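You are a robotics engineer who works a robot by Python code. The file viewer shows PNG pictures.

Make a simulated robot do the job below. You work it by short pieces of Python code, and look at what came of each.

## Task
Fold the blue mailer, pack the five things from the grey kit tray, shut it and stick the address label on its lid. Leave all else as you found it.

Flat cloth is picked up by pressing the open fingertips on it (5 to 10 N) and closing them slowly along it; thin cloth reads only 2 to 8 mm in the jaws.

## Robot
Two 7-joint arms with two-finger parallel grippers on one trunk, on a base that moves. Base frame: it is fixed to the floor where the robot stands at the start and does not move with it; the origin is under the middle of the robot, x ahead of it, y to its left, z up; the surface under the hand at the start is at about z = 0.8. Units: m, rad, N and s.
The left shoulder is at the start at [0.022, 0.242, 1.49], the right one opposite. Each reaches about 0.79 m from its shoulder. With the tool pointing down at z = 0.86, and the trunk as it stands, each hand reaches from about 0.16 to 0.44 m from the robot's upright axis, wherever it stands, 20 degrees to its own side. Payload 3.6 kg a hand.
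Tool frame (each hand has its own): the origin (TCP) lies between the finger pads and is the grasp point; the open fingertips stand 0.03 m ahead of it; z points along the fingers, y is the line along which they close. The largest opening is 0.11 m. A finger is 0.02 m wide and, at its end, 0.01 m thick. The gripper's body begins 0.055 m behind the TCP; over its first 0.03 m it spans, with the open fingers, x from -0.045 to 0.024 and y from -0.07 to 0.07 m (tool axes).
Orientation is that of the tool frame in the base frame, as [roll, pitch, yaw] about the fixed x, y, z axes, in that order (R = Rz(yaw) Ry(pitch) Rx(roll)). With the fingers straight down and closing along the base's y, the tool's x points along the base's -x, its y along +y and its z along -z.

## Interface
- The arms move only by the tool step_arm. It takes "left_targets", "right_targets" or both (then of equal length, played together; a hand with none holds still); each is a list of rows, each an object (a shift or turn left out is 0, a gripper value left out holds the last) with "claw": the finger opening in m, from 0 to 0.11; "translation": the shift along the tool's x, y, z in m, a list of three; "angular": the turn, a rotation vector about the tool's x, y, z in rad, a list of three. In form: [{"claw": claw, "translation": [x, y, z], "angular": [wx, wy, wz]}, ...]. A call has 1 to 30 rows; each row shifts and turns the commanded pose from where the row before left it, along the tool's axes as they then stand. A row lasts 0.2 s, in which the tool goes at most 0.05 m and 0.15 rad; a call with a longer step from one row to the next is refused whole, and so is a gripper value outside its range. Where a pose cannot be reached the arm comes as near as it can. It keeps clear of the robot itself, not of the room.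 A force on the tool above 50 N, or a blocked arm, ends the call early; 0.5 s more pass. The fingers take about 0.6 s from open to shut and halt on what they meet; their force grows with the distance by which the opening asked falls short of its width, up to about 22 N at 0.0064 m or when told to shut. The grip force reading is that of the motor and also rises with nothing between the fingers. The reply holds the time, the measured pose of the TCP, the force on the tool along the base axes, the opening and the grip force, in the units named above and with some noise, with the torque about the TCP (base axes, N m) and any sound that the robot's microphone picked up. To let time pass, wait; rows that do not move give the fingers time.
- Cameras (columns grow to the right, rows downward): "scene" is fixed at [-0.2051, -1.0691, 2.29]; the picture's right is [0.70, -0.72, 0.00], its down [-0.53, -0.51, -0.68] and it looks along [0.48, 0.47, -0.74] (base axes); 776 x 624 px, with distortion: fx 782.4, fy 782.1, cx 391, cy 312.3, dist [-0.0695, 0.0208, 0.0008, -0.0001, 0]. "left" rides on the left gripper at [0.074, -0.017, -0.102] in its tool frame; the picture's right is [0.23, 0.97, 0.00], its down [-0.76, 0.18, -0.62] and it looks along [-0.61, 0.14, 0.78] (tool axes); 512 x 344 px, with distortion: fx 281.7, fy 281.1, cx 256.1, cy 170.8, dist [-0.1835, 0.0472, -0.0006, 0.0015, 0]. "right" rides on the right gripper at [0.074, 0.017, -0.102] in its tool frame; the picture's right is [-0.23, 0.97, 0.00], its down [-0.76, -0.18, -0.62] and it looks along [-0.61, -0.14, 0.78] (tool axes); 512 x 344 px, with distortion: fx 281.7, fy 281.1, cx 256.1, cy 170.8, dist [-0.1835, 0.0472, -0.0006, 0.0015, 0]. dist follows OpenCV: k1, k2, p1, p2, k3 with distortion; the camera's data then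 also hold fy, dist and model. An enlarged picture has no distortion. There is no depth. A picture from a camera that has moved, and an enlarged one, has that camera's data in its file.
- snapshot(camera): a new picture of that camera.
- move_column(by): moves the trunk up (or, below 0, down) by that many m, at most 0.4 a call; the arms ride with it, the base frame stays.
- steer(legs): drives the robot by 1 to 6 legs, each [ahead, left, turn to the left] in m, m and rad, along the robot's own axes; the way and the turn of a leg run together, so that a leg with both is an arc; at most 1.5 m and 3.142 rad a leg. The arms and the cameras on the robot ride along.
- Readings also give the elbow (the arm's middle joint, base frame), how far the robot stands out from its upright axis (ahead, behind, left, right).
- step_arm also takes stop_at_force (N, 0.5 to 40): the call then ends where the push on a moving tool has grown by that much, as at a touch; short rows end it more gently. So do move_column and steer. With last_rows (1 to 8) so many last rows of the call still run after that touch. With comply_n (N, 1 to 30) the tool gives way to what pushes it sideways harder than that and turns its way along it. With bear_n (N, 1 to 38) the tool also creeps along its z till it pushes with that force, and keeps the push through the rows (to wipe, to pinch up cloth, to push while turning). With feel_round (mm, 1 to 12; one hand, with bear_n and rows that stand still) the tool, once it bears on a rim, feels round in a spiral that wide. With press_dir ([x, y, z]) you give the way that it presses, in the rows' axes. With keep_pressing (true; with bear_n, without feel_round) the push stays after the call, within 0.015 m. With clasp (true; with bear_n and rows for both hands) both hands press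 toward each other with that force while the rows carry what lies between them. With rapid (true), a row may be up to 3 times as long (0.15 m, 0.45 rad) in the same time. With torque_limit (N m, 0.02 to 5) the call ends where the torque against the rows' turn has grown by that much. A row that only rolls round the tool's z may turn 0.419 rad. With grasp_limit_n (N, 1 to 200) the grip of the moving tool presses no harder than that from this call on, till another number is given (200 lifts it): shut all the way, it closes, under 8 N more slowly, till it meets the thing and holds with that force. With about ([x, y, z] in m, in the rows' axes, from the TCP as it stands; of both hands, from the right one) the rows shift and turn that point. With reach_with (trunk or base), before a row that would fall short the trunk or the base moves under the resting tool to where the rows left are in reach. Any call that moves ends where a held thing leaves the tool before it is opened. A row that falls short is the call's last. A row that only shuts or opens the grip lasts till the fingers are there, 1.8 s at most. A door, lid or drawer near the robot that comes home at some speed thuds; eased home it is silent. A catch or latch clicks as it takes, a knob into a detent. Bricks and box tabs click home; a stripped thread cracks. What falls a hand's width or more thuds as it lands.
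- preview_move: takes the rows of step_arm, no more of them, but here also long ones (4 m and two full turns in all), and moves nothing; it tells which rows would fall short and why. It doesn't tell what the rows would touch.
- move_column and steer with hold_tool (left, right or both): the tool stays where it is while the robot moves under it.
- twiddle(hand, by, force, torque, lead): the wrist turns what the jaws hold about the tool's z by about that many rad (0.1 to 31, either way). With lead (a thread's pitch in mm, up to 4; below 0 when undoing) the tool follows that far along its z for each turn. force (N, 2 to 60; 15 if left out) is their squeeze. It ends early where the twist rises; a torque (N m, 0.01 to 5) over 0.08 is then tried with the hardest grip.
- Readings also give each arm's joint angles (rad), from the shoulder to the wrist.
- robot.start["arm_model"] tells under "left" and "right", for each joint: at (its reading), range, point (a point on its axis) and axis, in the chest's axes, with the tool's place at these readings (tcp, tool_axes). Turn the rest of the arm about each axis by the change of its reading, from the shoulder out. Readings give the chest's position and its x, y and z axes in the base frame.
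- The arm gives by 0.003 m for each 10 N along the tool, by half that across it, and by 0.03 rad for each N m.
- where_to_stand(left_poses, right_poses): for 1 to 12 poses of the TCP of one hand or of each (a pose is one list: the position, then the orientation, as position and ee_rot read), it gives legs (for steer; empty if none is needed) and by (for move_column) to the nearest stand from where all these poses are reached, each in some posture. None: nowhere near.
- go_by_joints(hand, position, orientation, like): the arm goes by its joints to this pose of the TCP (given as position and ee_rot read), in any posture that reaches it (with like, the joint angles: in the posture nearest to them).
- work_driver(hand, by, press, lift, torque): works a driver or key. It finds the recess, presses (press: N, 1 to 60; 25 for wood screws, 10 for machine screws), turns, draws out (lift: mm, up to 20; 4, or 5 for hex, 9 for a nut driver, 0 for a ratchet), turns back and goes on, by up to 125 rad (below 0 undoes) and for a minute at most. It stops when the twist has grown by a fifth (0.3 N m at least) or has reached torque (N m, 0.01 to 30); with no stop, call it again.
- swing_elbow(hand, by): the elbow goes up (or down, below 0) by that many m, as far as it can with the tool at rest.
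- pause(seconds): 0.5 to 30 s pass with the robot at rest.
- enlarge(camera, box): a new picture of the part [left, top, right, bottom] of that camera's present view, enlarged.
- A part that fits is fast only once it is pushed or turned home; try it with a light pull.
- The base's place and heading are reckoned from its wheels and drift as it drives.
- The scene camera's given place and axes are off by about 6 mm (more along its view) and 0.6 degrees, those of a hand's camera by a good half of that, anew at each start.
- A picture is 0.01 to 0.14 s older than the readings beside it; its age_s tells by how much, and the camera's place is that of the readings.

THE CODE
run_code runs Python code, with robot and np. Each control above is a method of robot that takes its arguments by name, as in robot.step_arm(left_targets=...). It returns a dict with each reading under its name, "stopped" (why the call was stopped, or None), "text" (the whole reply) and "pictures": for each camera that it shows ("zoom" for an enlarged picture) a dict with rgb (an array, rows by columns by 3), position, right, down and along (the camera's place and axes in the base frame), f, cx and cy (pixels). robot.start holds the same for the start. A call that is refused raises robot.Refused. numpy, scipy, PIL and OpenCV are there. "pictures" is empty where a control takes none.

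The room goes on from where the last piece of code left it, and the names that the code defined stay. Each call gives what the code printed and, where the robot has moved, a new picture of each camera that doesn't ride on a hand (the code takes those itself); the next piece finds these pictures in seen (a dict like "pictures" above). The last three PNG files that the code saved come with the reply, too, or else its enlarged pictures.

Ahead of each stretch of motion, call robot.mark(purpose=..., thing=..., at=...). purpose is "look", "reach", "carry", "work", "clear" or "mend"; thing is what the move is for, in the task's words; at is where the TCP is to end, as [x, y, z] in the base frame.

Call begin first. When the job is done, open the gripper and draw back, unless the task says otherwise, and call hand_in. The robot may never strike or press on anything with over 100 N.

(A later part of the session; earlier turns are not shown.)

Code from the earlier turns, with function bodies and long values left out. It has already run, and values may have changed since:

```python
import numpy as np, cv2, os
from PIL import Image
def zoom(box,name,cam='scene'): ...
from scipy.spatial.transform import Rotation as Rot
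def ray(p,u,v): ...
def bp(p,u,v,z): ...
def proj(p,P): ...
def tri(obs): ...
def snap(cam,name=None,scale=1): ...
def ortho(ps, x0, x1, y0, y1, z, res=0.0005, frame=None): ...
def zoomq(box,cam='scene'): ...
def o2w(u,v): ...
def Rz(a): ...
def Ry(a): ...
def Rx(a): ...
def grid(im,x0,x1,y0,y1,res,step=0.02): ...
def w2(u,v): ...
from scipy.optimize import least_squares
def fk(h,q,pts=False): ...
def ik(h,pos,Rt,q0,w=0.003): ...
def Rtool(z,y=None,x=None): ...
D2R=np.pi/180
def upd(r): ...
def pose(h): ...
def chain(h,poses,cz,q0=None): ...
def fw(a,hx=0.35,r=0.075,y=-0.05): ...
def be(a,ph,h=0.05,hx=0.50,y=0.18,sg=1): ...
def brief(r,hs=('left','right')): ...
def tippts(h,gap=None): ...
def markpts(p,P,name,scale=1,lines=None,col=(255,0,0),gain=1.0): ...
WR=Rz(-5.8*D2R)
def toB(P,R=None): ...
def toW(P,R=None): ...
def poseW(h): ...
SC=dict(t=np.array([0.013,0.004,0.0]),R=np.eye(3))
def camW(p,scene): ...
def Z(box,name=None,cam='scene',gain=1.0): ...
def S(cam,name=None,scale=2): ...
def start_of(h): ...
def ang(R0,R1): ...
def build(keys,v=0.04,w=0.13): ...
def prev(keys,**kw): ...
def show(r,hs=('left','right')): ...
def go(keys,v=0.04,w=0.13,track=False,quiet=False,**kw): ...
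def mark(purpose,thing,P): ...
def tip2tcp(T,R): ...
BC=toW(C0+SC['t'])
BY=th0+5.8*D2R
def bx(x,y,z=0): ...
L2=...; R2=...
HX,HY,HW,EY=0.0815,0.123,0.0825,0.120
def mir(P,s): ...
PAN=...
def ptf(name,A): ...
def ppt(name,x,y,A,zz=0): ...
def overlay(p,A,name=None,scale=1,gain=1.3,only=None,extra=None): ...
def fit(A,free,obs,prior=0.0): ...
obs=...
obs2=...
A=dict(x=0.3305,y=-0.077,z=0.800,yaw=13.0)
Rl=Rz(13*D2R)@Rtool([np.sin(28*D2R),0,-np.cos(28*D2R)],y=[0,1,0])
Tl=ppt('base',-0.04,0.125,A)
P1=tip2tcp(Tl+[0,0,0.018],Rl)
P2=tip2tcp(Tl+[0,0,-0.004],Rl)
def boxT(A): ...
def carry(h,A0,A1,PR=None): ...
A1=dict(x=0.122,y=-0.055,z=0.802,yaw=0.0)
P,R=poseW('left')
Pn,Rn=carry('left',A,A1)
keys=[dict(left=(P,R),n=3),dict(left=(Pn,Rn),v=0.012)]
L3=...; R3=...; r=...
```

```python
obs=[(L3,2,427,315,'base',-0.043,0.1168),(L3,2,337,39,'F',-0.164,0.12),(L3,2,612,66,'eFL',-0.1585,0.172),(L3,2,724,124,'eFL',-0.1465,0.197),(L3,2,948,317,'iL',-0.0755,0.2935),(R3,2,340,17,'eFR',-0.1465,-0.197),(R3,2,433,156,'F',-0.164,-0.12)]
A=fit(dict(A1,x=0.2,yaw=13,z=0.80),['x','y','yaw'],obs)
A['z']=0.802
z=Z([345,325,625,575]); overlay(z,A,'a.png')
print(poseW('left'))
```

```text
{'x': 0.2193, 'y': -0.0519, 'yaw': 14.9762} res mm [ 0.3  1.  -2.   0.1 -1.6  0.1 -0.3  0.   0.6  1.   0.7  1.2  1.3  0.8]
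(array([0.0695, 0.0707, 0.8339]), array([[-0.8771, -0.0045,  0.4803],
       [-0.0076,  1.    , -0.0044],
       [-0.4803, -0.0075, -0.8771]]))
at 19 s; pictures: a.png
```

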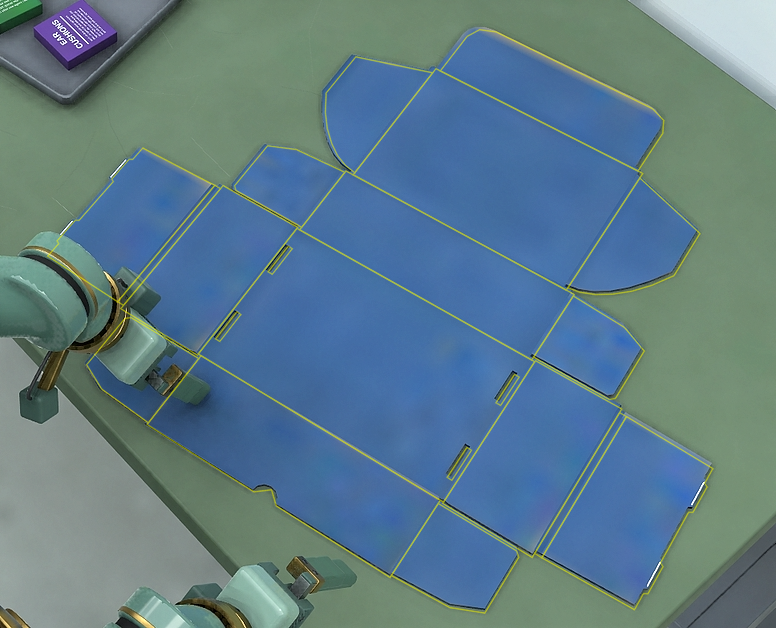

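```python
Rl=Rz(15*D2R)@Rtool([np.sin(24*D2R),0,-np.cos(24*D2R)],y=[0,1,0])
Tl=ppt('base',0.015,0.095,A)
P,R=poseW('left')
P2=tip2tcp(Tl+[0,0,0.0045],Rl)
keys=[dict(left=(P+[0.01,0,0.014],R)),dict(left=(P2+[-0.02,0,0.014],Rl)),dict(left=(P2+[0,0,0.002],Rl),n=2)]
r=prev(keys)
if 'every row is in reach' in r['text']:
    mark('mend','blue mailer',P2)
    go(keys,v=0.035)
    P,R=poseW('left')
    mark('work','blue mailer',P+[-0.1,0,0])
    r=go([dict(left=(P,R),n=4),dict(left=(P+[-0.05,-0.002,0],R),v=0.005)],bear_n=10,press_dir=(R.T@[0,0,-1.]).tolist(),keep_pressing=True)
    A1=dict(A,x=A['x']-0.05)
    L3=S('left');R3=S('right'); overlay(L3,dict(A1,z=0.8),'a.png',2); overlay(R3,dict(A1,z=0.8),'b.png',2)
```

```text
rows 6 | every row is in reach
t 20.7 stopped: None
  > left joints allow a turn about the tool's z of: [4.887, -1.047]
  left p [0.1951 0.0397 0.8338] z [ 0.38  0.1  -0.92] F [-2.8 -0.6  6.2] T [-0.3  -0.   -0.11] gap 0.1098 g 0.0 q [ 0.73 -0.13 -0.62  1.04  0.44 -1.63  1.36]
t 24.1 stopped: None
  > left joints allow a turn about the tool's z of: [5.061, -0.524]
  left p [0.1484 0.0361 0.8342] z [ 0.39  0.1  -0.91] F [2.9 0.7 9.8] T [-0.11 -0.16  0.08] gap 0.1098 g 0.0 q [ 0.55 -0.12 -0.61  1.3   0.4  -1.78  1.43]
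at 24 s; pictures: scene, a.png, b.png
```

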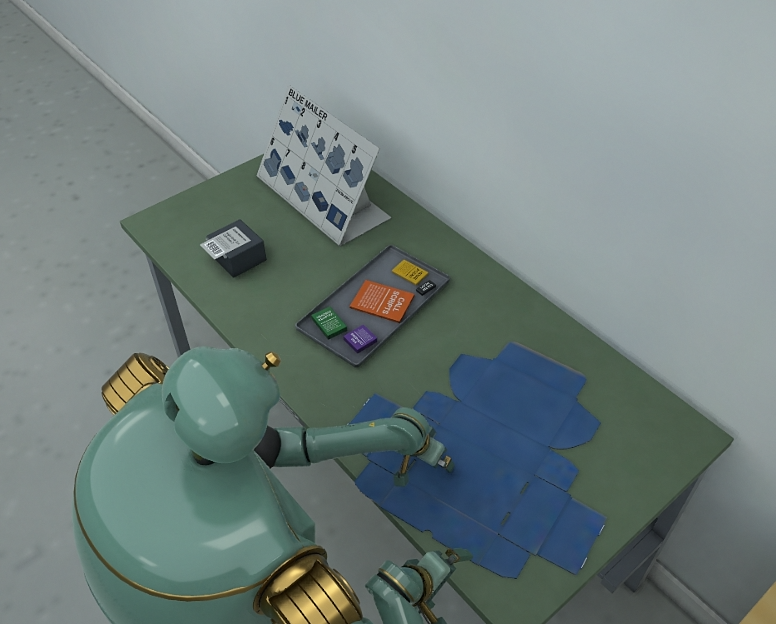

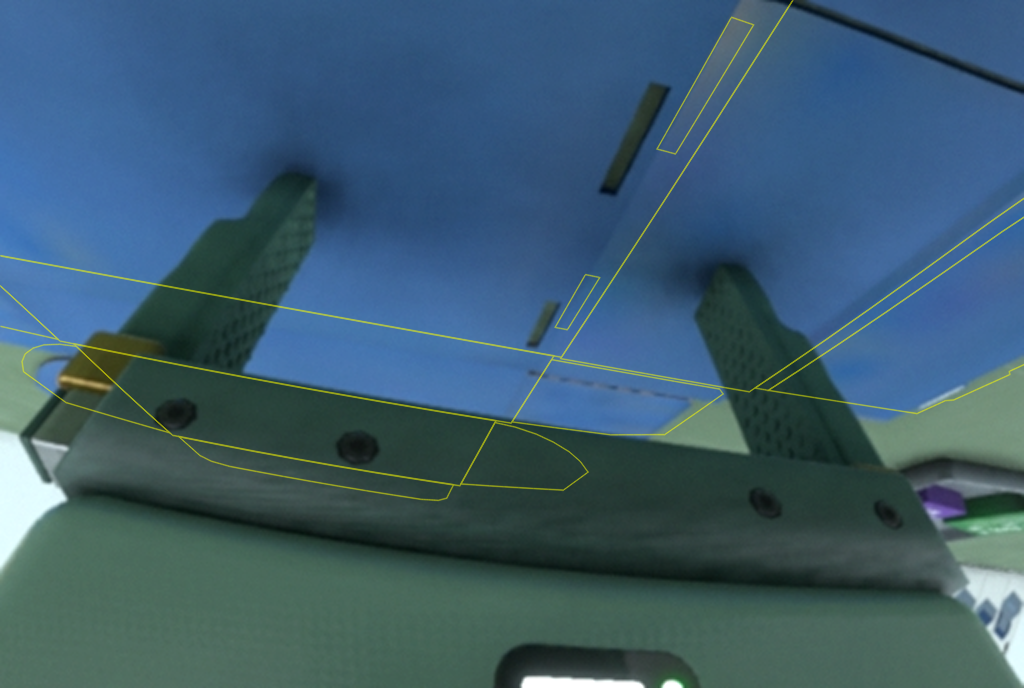

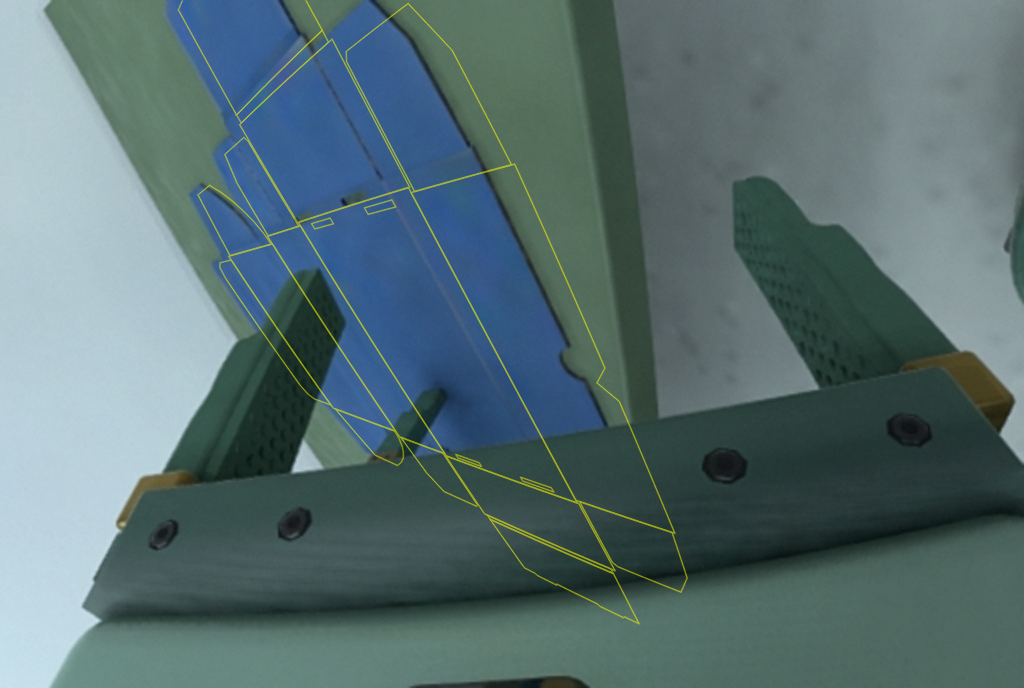

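```python
obs=[(L3,2,635,136,'base',0.043,0.1168),(R3,2,472,148,'F',-0.164,-0.12),(R3,2,352,198,'base',-0.043,-0.1168),(R3,2,416,50,'eFR',-0.1585,-0.172)]
obs=[(L3,2,635,136,'base',0.043,0.1168)]
print(bp(L3,(635.5)/2-.5,136.5/2-.5,0.80),bp(L3,543.5/2-.5,324.5/2-.5,0.80))
obs=[(L3,2,635,136,'base',-0.043,0.1168),(L3,2,543,324,'base',0.043,0.1168),(R3,2,472,148,'F',-0.164,-0.12),(R3,2,352,198,'base',-0.043,-0.1168),(R3,2,416,50,'eFR',-0.1585,-0.172)]
A=fit(dict(A1,z=0.80),['x','y','yaw'],obs); A['z']=0.802
P,R=poseW('left'); print('hand in box',boxT(A)[0].T@(P+0.03*R[:,2]-boxT(A)[1]))
A1=dict(A,x=0.122,y=-0.06,yaw=9.0)
Pn,Rn=carry('left',A,A1)
mark('work','blue mailer',Pn)
r=go([dict(left=(Pn,Rn),v=0.005)],bear_n=10,press_dir=(R.T@[0,0,-1.]).tolist(),keep_pressing=True)
L3=S('left');R3=S('right'); overlay(L3,dict(A1,z=0.8),'a.png',2); overlay(R3,dict(A1,z=0.8),'b.png',2)
```

```text
[0.1143 0.0459 0.8   ] [0.1983 0.07   0.8   ]
{'x': 0.1891, 'y': -0.0543, 'yaw': 15.972} res mm [-0.6  1.  -0.1 -0.   0.6  1.3  2.9  1.  -2.  -2.5]
hand in box [-0.002   0.0977  0.0048]
t 27.0 stopped: None
  > left joints allow a turn about the tool's z of: [5.236, -0.349]
  left p [0.0928 0.0359 0.834 ] z [ 0.41  0.06 -0.91] F [4.6 0.2 8.4] T [-0.33 -0.22  0.18] gap 0.1098 g 0.1 q [ 0.38 -0.06 -0.65  1.57  0.41 -1.86  1.38]
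at 27 s; pictures: scene, a.png, b.png
```

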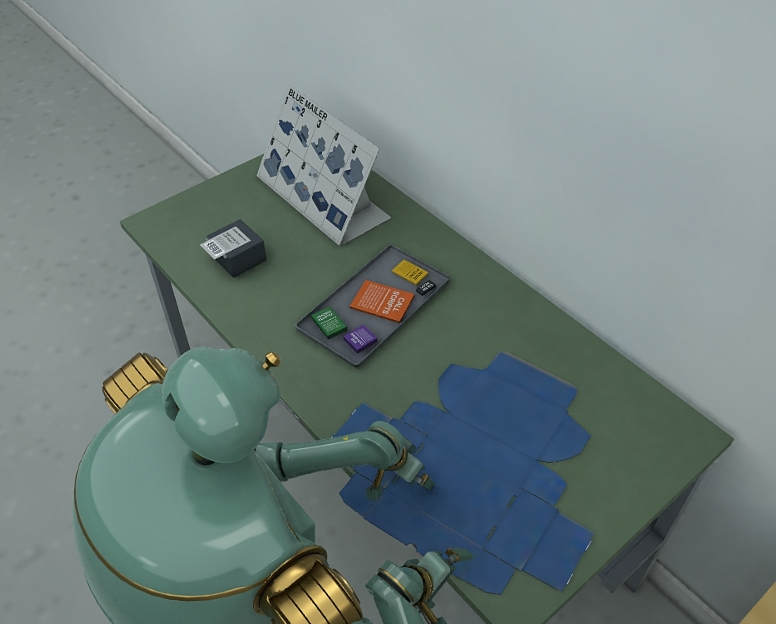

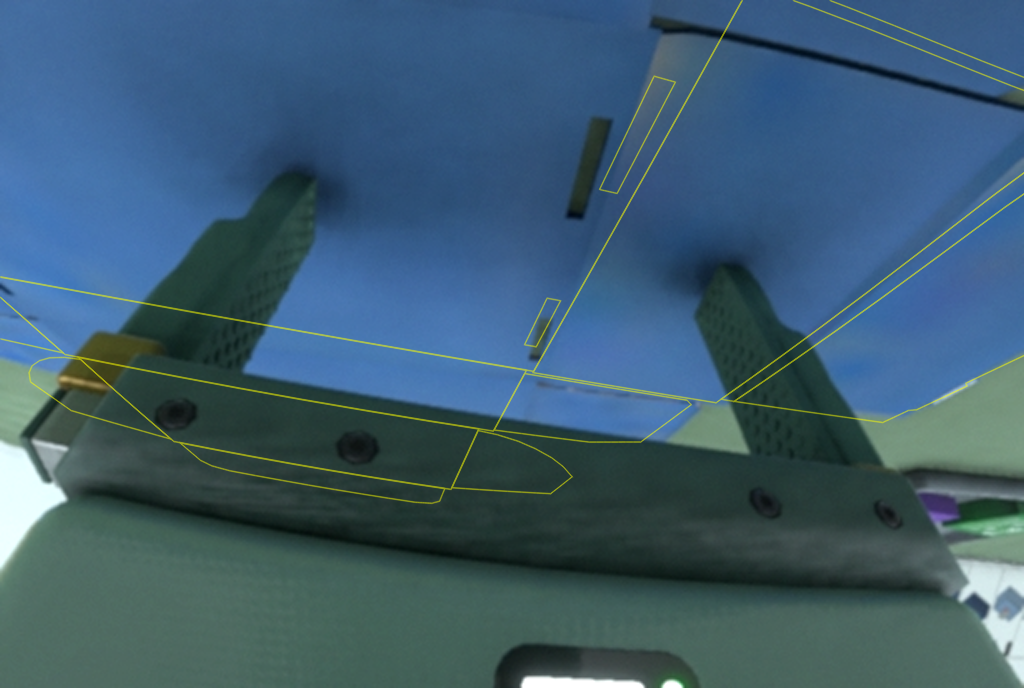

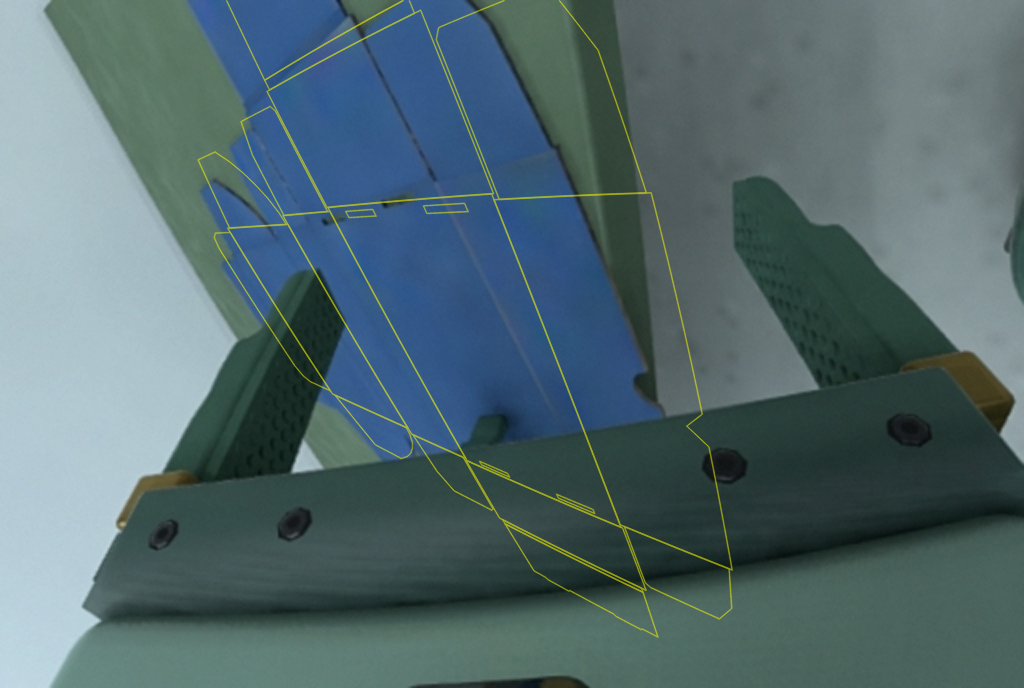

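```python
P,R=poseW('left')
Pn=P+[-0.042,-0.002,0]
mark('work','blue mailer',Pn)
r=go([dict(left=(Pn,R),v=0.004)],bear_n=10,press_dir=(R.T@[0,0,-1.]).tolist(),keep_pressing=True)
A1=dict(x=0.108,y=-0.055,z=0.8,yaw=17)
L3=S('left');R3=S('right'); overlay(L3,A1,'a.png',2); overlay(R3,A1,'b.png',2)
```

```text
t 29.7 stopped: None
  > left joints allow a turn about the tool's z of: [5.585, -0.175]
  left p [0.0485 0.0334 0.8348] z [ 0.41  0.05 -0.91] F [ 4.3  0.9 10.8] T [-0.11 -0.2   0.12] gap 0.1098 g 0.1 q [ 0.25 -0.05 -0.67  1.72  0.37 -1.92  1.4 ]
at 30 s; pictures: scene, a.png, b.png
```

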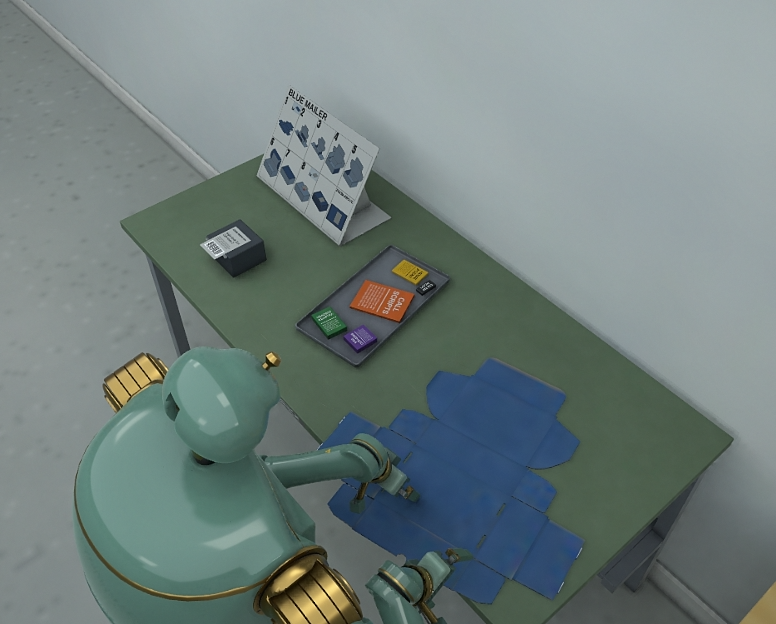

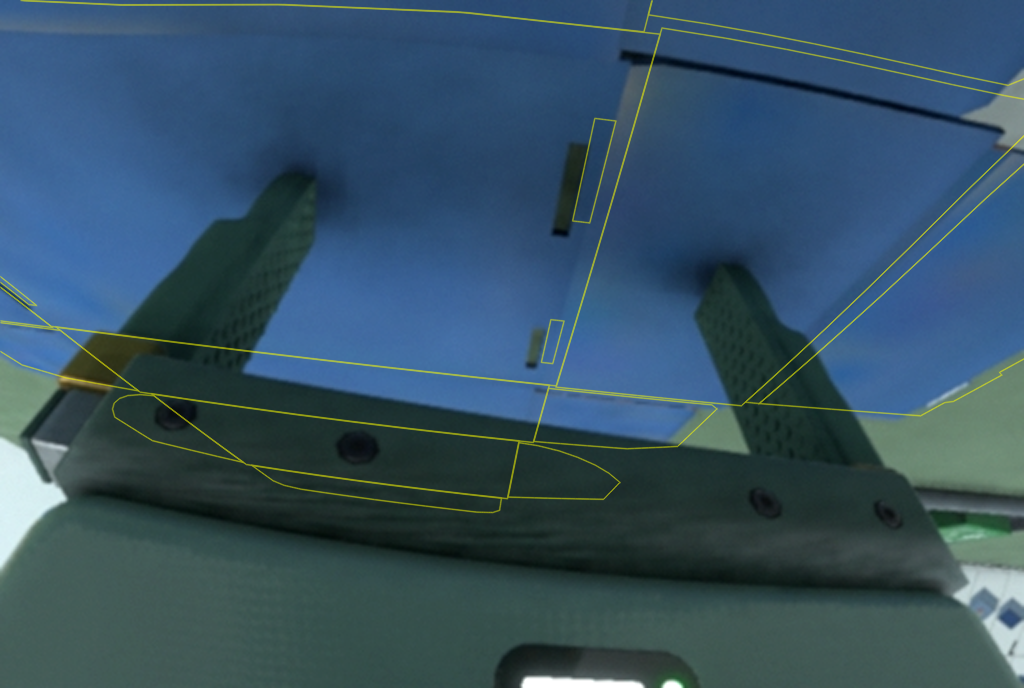

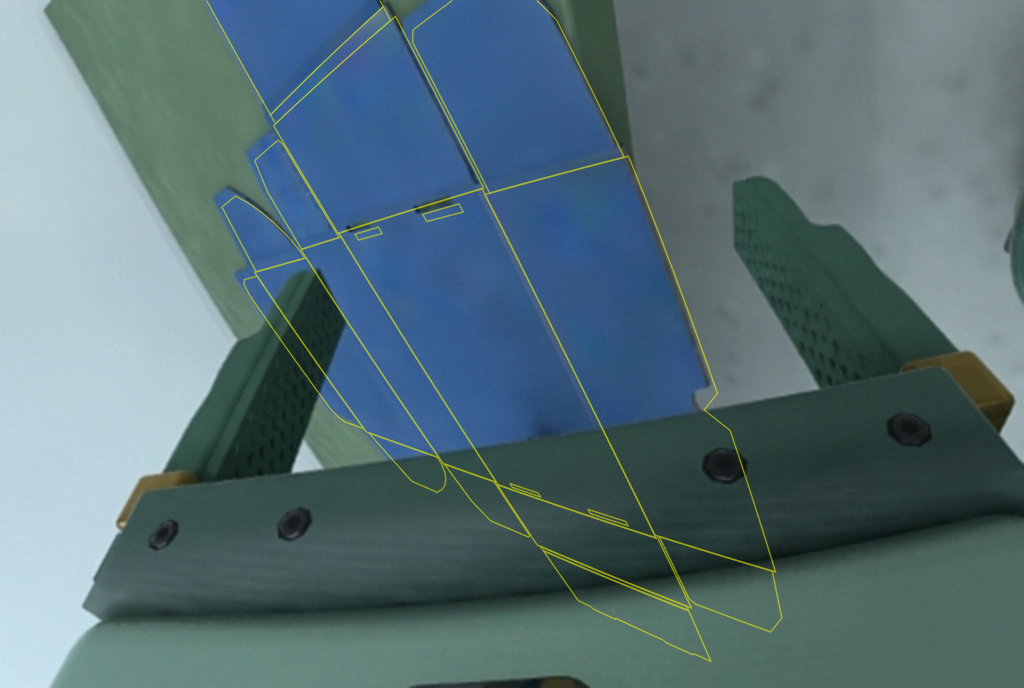

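```python
obs=[(L3,2,570,189,'base',-0.043,0.1168),(L3,2,535,348,'base',0.043,0.1168),(L3,2,1000,130,'oL',-0.0828,0.206),(R3,2,625,153,'F',-0.164,-0.12),(R3,2,435,204,'base',-0.043,-0.1168),(R3,2,708,384,'F',-0.164,-0.011)]
A=fit(dict(A1,z=0.80),['x','y','yaw'],obs); A['z']=0.802
def prevlong(keys):
    rows,cur=build(keys,v=10,w=10)
    r=robot.preview_move(**{h+'_targets':rows[h] for h in rows}); print('rows',len(keys),'|',r['text']); return r
def on_panel(name,A,x,y,zdir,xdir):
    R,t=ptf(name,A); return R@np.array([x,y,-0.001])+t, R@Rtool(zdir,x=xdir)
def ear_pose(A,B,ph,gam=0):
    a=dict(A,B=B,eBL=ph); g=gam*D2R
    return on_panel('eBL',a,0.135,0.187,[-np.sin(g),-np.cos(g),0],[1,0,0])
P,R=poseW('left')
for yaw,bxx in ((17,0.06),(25,0.06),(10,0.04)):
    Ar=dict(x=bxx,y=-0.07,z=0.802+0.035,yaw=yaw,roll=15); Al=dict(Ar,roll=0,z=0.85)
    E0=ear_pose(Ar,0,10)
    Rmid=Rz(yaw*D2R)@Rtool([0,-0.45,-0.9],x=[0,1,0])
    keys=[dict(left=(P+[0,0.03,0.08],R)),dict(left=(np.array([0.1,0.2,0.97]),Rz(yaw*D2R)@Rtool([0,-0.45,-0.9],x=[0,1,0]))),dict(left=(E0[0]-0.05*E0[1][:,2]+[0,0,0.02],E0[1])),dict(left=E0)]+[dict(left=ear_pose(Al,b,p)) for b,p in ((30,10),(60,5),(90,0),(120,0))]
    print(yaw,bxx,E0[0]); prevlong(keys)
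```

```text
{'x': 0.1133, 'y': -0.0596, 'yaw': 15.8151} res mm [-0.8  0.5 -1.3  0.1  1.5  0.6 -1.  -1.1  0.3  0.2  0.   1.7]
17 0.06 [0.1373 0.1388 0.8955]
rows 8 | left hand would fall short: row 5, 6, 7, 8 (row 5: the arm would meet the robot's body; short by 0.002 m and 0.052 rad; another posture of the arm reaches the last pose; with reach_with the robot looks for a place from which the rows are in reach)
25 0.06 [0.1075 0.1475 0.8955]
rows 8 | every row is in reach
10 0.04 [0.1422 0.1278 0.8955]
rows 8 | left hand would fall short: row 6, 7, 8 (row 6: joint 7 at its end (1 is at the shoulder); short by 0.023 m and 0.541 rad; another posture of the arm reaches the last pose; with reach_with the robot looks for a place from which the rows are in reach)
at 30 s; pictures: scene
```

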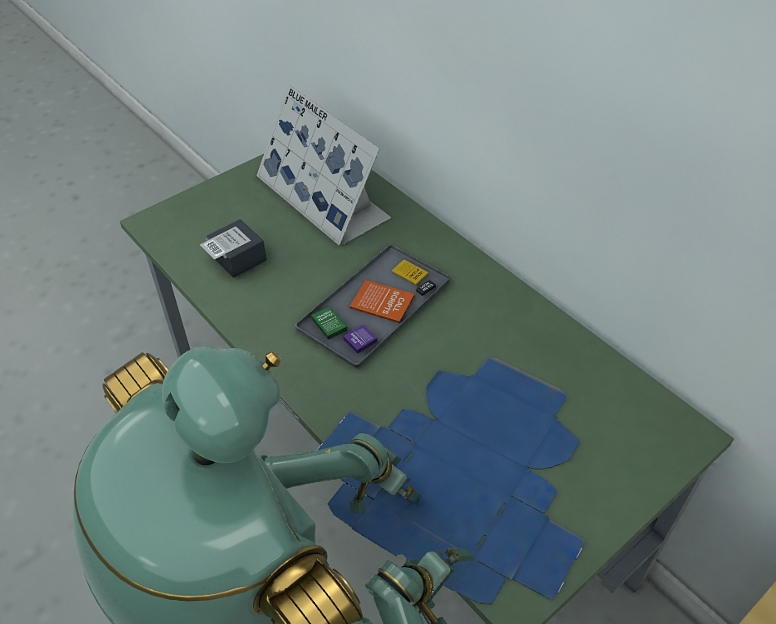

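```python
YG=0.027
def ua(a): return np.array([-np.cos(a*D2R),0,np.sin(a*D2R)])
def na(a): return np.array([np.sin(a*D2R),0,np.cos(a*D2R)])
def fw_pose(A,ah,p):
    R,t=boxT(A); return R@(np.array([-HX,YG,-0.001])+p)+t, R@Rtool(-ua(ah),x=[0,-1,0])
def fw_lift(A,ph,w,ah=45,d=0.033,off=np.zeros(3)):
    return fw_pose(A,ah,HW*ua(ph)+(w/2-0.001)*na(ah)-(d-0.03)*ua(ah)+off)+(w,)
def fw_grip(A,a,r=0.062): return fw_pose(A,a,r*ua(a))
Ar=dict(x=0.065,y=-0.07,z=0.802+0.033,yaw=27,roll=15)
E0=ear_pose(Ar,0,5)
Lpark=(E0[0]-0.07*E0[1][:,2]+[0.0,0,0.05],E0[1])
P,R=poseW('left'); Pr,Rr=poseW('right')
Lmid=(np.array([0.07,0.18,0.97]),Rz(25*D2R)@Rtool([0,-0.35,-0.9],x=[0,1,0]))
k0=fw_lift(A,0,0.06,off=np.array([-0.03,0,0.03])); k1=fw_lift(A,0,0.06,off=np.array([-0.022,0,0.002])); k2=fw_lift(A,0,0.06,off=np.array([-0.003,0,0]))
keys=[dict(left=(P+[0.003,0,0.015],R)),dict(left=(P+[0.01,0.04,0.07],R)),dict(left=Lmid,right=(Pr,Rr)),dict(left=Lpark+(0.05,),right=k0),dict(right=k1,n=2),dict(right=k2,n=3)]
print(Lpark[0],k0[0],k2[0])
A2=dict(A,x=0.085,y=-0.065,yaw=22)
prevlong(keys+[dict(right=fw_lift(A,45,0.012)),dict(right=fw_grip(A,45)),dict(right=fw_grip(A2,90)),dict(right=fw_grip(A2,120)),dict(right=fw_grip(A2,90)),dict(right=fw_grip(Ar,90))])
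```

```text
[0.0741 0.2096 0.962 ] [-0.0589 -0.0803  0.8494] [-0.0329 -0.0729  0.8194]
rows 12 | every row is in reach
at 30 s; pictures: scene
```

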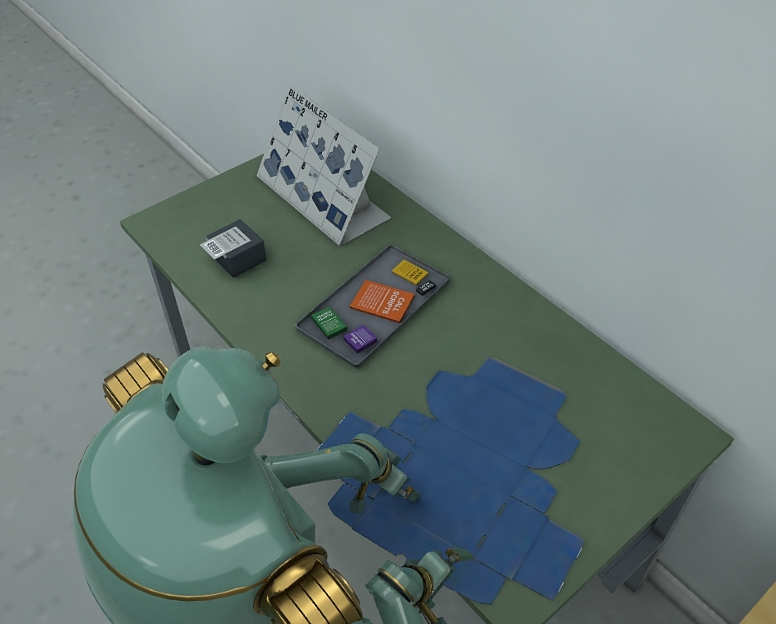

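```python
k0=fw_lift(A,0,0.06,off=np.array([-0.042,0,0.03])); k1=fw_lift(A,0,0.06,off=np.array([-0.03,0,0.002])); k2=fw_lift(A,0,0.06,off=np.array([-0.003,0,0]))
keys=[dict(left=(P+[0.003,0,0.015],R)),dict(left=(P+[0.01,0.04,0.07],R)),dict(left=Lmid),dict(left=Lpark+(0.05,),right=k0),dict(right=k1,n=2),dict(right=k2,n=4)]
mark('reach','blue mailer',k2[0])
r=go(keys,w=0.145)
L3=S('left');R3=S('right'); overlay(L3,dict(A,z=0.8),'a.png',2); overlay(R3,dict(A,z=0.8),'b.png',2)
```

```text
t 36.0 stopped: None
  > left joints allow a turn about the tool's z of: [0.873, -6.109]
  > right joints allow a turn about the tool's z of: [2.618, -4.189]
  left p [0.076  0.211  0.9594] z [ 0.42 -0.84 -0.35] F [-0.   0.1 -0.2] T [ 0.   -0.03 -0.01] gap 0.0503 g 0.1 q [ 0.15  0.19  0.27  1.84  1.88 -1.79 -2.14]
  right p [-0.0327 -0.071   0.8199] z [ 0.68  0.19 -0.71] F [0.1 1.  0.6] T [-0.04  0.05  0.01] gap 0.0601 g 0.1 q [ 0.29  0.53 -1.24  2.03  0.05 -1.4  -0.04]
at 36 s; pictures: scene, a.png, b.png
```

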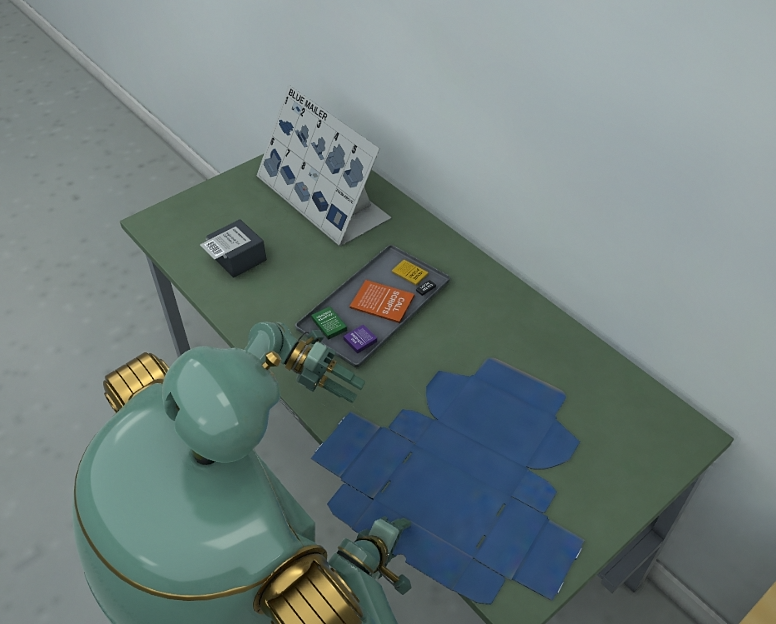

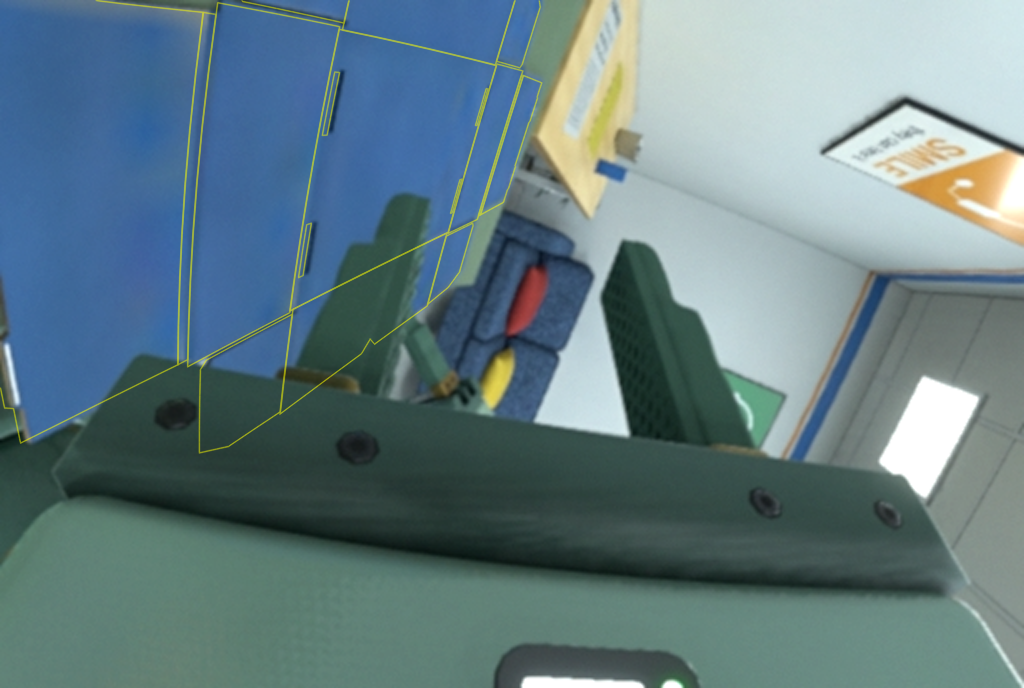

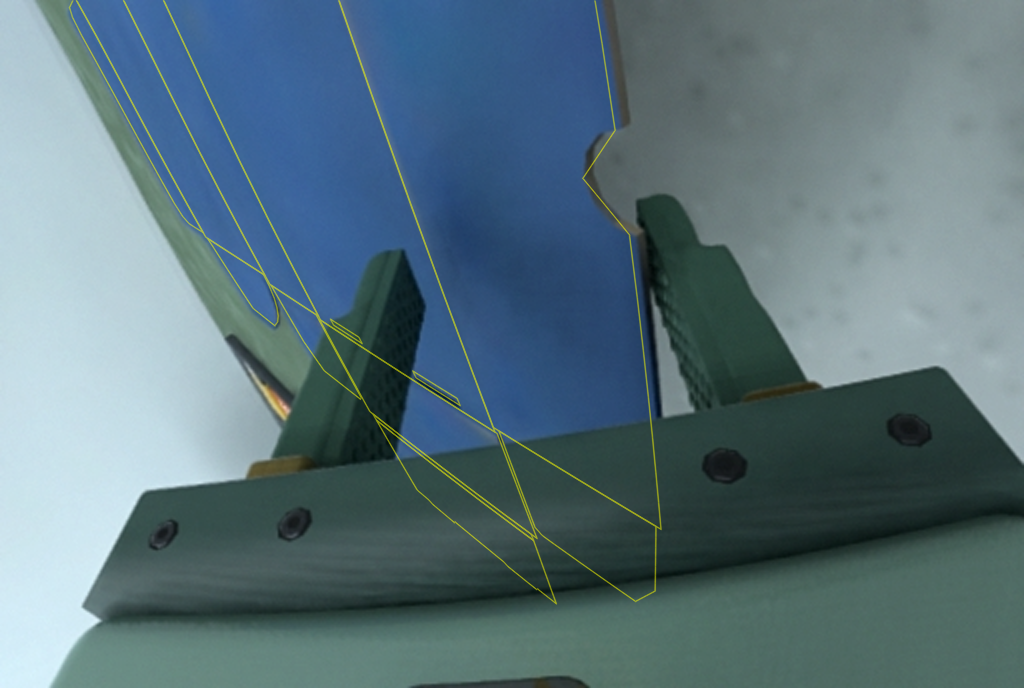

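```python
keys=[dict(right=fw_lift(A,ph,w)) for ph,w in ((3,0.06),(8,0.056),(14,0.05),(20,0.044),(26,0.037),(32,0.03),(38,0.022),(42,0.016),(45,0.012))]+[dict(right=(None,None),n=2)]
mark('work','blue mailer front wall',keys[-2]['right'][0])
r=go(keys)
A['F']=45
L3=S('left');R3=S('right'); overlay(L3,dict(A,z=0.8),'a.png',2); overlay(R3,dict(A,z=0.8),'b.png',2)
z=Z([300,345,600,620]); overlay(z,A,'c.png')
```

```text
t 38.3 stopped: None
  > right joints allow a turn about the tool's z of: [2.443, -4.363]
  right p [-0.0255 -0.0716  0.8599] z [ 0.68  0.19 -0.71] F [ 0.3 -0.7  0. ] T [-0.01  0.03  0.  ] gap 0.012 g 0.0 q [ 0.3   0.52 -1.18  2.15  0.18 -1.53 -0.09]
at 38 s; pictures: scene, a.png, b.png, c.png
```

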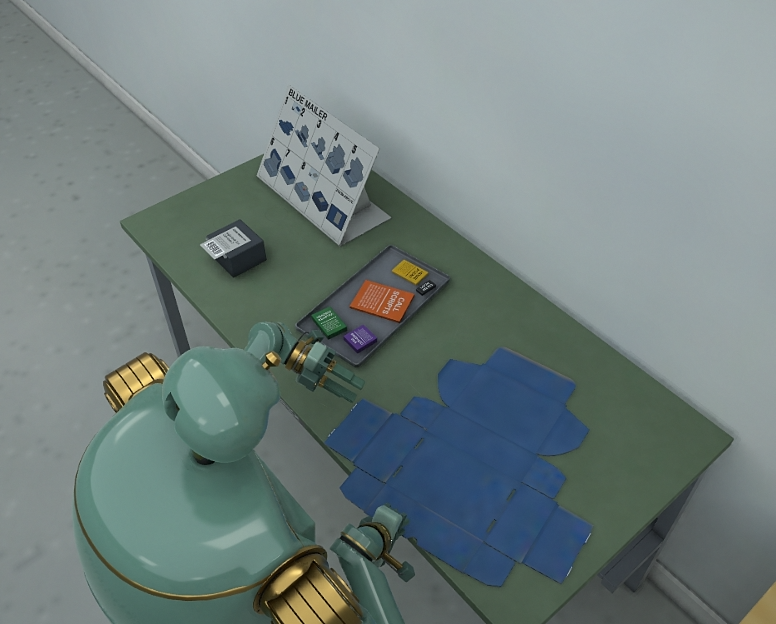

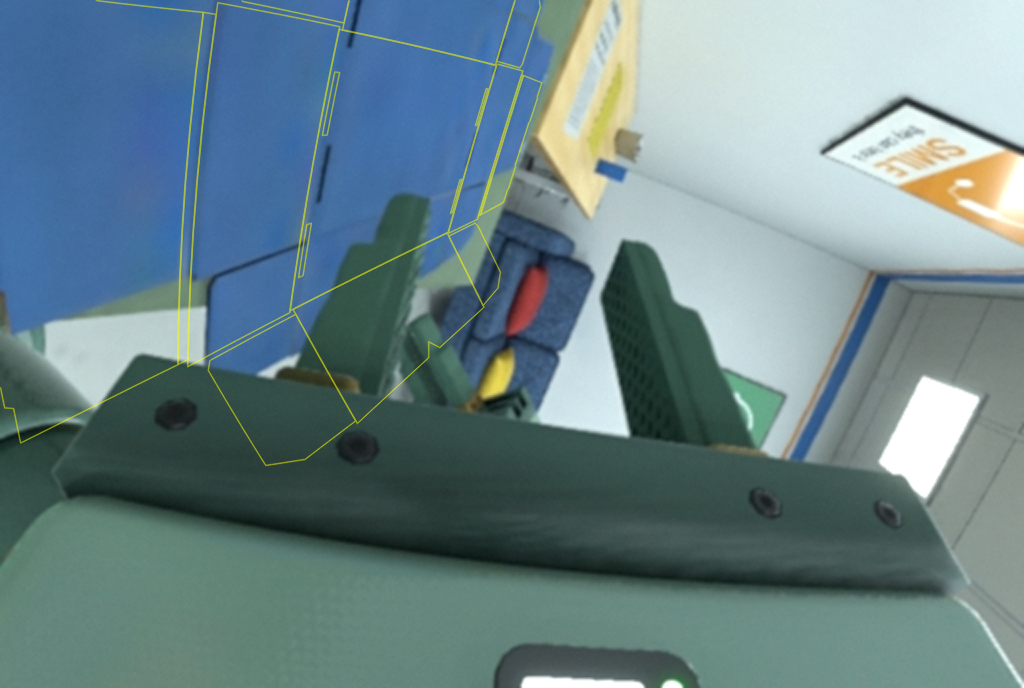

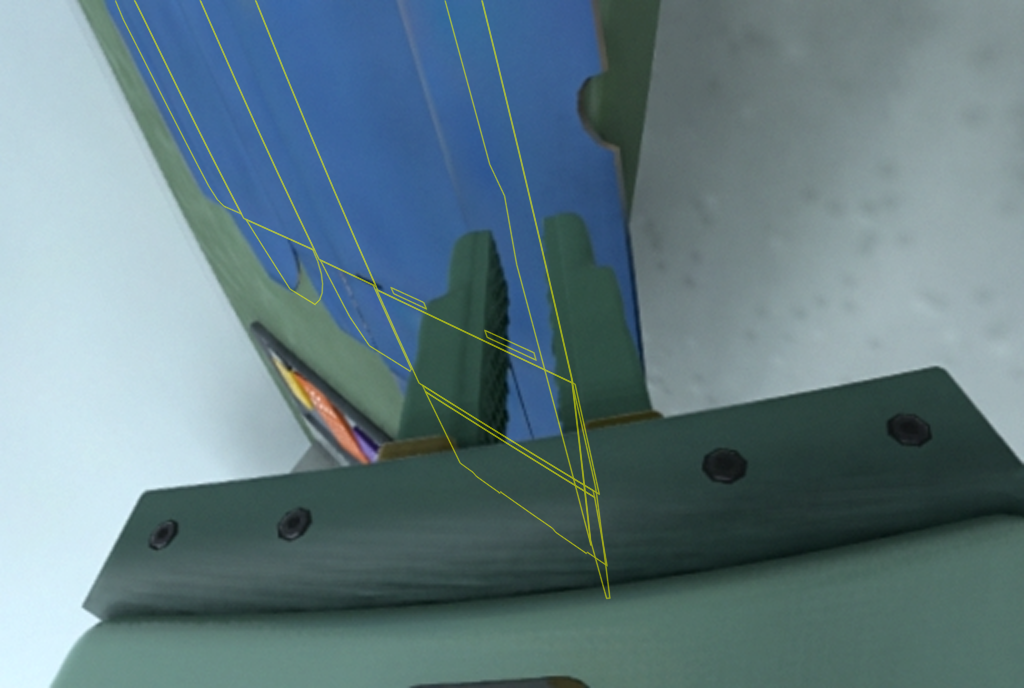

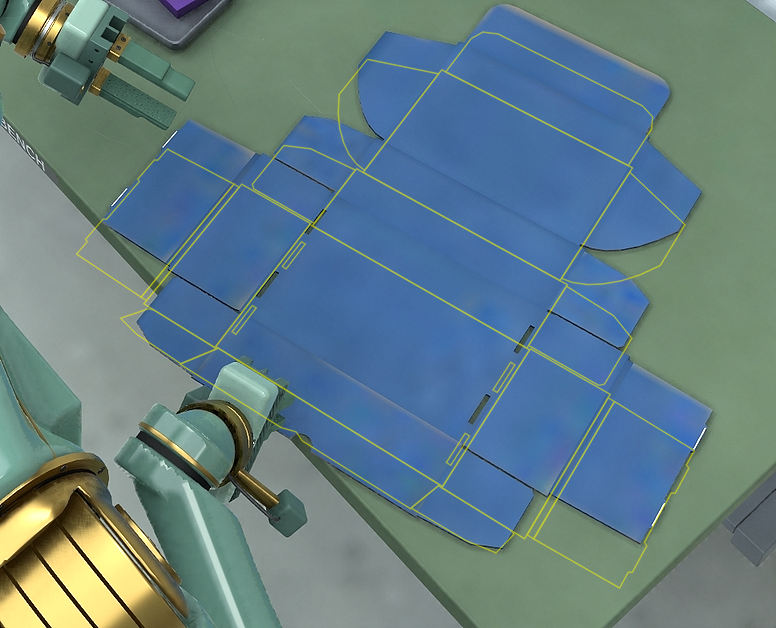

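```python
A0=dict(A,F=0,x=0.15,z=0.8)
obs=[(L3,2,323,173,'base',-0.043,0.1168),(L3,2,353,18,'base',0.043,0.1168),(R3,2,604,72,'F',-0.164,-0.011),(R3,2,617,149,'F',-0.164,0.011)]
A0=fit(A0,['x','y','yaw'],obs)
obsS=[(z,1,268,285,'base',-0.043,0.1168),(z,1,316,221,'base',0.043,0.1168),(z,1,480,409,'base',-0.043,-0.1168),(z,1,524,338,'base',0.043,-0.1168),(z,1,711,413,'iR',0.0755,-0.2935),(z,1,189,121,'iL',0.0755,0.2935)]
A=fit(dict(A0,z=0.802),['x','y','yaw'],obsS)
A=dict(A0,z=0.802)
Rh=Rz(18*D2R)@Rtool([0,-np.cos(55*D2R),-np.sin(55*D2R)],x=[1,0,0])
gap=0.0
Th=ppt('base',0.035,0.09,A)
# lowest corner of the shut fingers is 0.01 to the side of the tip centre
Ph=tip2tcp(Th+[0,0,0.01*np.cos(55*D2R)],Rh)
A2=dict(A,x=0.105,yaw=21)
k0=fw_lift(A2,0,0.07,off=np.array([-0.035,0,0.04]))
keys=[dict(left=(Ph+[0,0.01,0.035],Rh,0.0),right=k0),dict(left=(Ph+[0,0,0.008],Rh),n=3)]
print(Ph); prevlong(keys+[dict(left=(Ph+[-0.065,0,0],Rh)),dict(right=fw_lift(A2,0,0.07)),dict(right=fw_lift(A2,45,0.03)),dict(right=fw_grip(A2,45)),dict(right=fw_grip(A2,90)),dict(right=fw_grip(A2,115))])
```

```text
{'x': 0.155, 'y': -0.0528, 'yaw': 13.8294} res mm [-1.6  0.9  1.4 -0.5  0.3 -0.3 -0.7  0. ]
{'x': 0.1551, 'y': -0.0454, 'yaw': 15.945} res mm [-0.6 -0.1 -0.5  1.1 -0.5  0.9  0.   2.1  1.  -2.2  0.6 -1.9]
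[0.1621 0.0594 0.8323]
rows 8 | every row is in reach
at 38 s; pictures: scene
```

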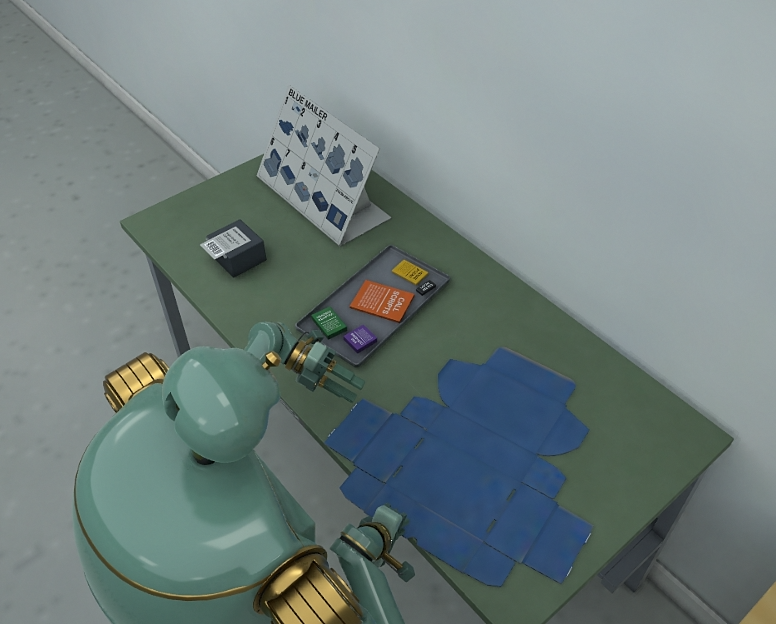

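```python
SC['t']=SC['t']+WR@np.array([0,-0.004,0])
mark('mend','blue mailer',Ph)
r=go(keys)
P,R=poseW('left')
r=go([dict(left=(P+[0,0,-0.006],R),n=2),dict(left=(None,None),n=3),dict(left=(P+[-0.062,-0.003,-0.006],R),v=0.005)],bear_n=10,press_dir=(R.T@[0,0,-1.]).tolist(),keep_pressing=True)
A1=dict(A2,z=0.8)
L3=S('left');R3=S('right'); overlay(L3,A1,'a.png',2); overlay(R3,A1,'b.png',2)
z=Z([300,345,600,620]); overlay(z,A2,'c.png')
```

```text
t 40.4 stopped: None
  > left joints allow a turn about the tool's z of: [0.873, -1.396]
  > right joints allow a turn about the tool's z of: [2.967, -4.189]
  left p [0.16   0.0587 0.8387] z [ 0.18 -0.55 -0.82] F [ 0.  -0.3  0.2] T [ 0.01  0.03 -0.02] gap 0.0 g 16.5 q [ 0.55 -0.03 -0.21  1.25  1.1  -1.66 -2.13]
  right p [-0.0642 -0.0904  0.8626] z [ 0.66  0.25 -0.71] F [-1.3 -0.4  0. ] T [-0.01  0.02 -0.03] gap 0.07 g 0.0 q [ 0.26  0.67 -1.25  2.27  0.12 -1.47 -0.1 ]
t 44.5 stopped: None
  > left joints allow a turn about the tool's z of: [1.047, -0.873]
  left p [0.0993 0.0551 0.8321] z [ 0.19 -0.54 -0.82] F [2.3 0.5 8.1] T [-0.03 -0.13  0.07] gap 0.0 g 16.7 q [ 0.35  0.   -0.25  1.53  1.09 -1.71 -2.03]
at 44 s; pictures: scene, a.png, b.png, c.png
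```

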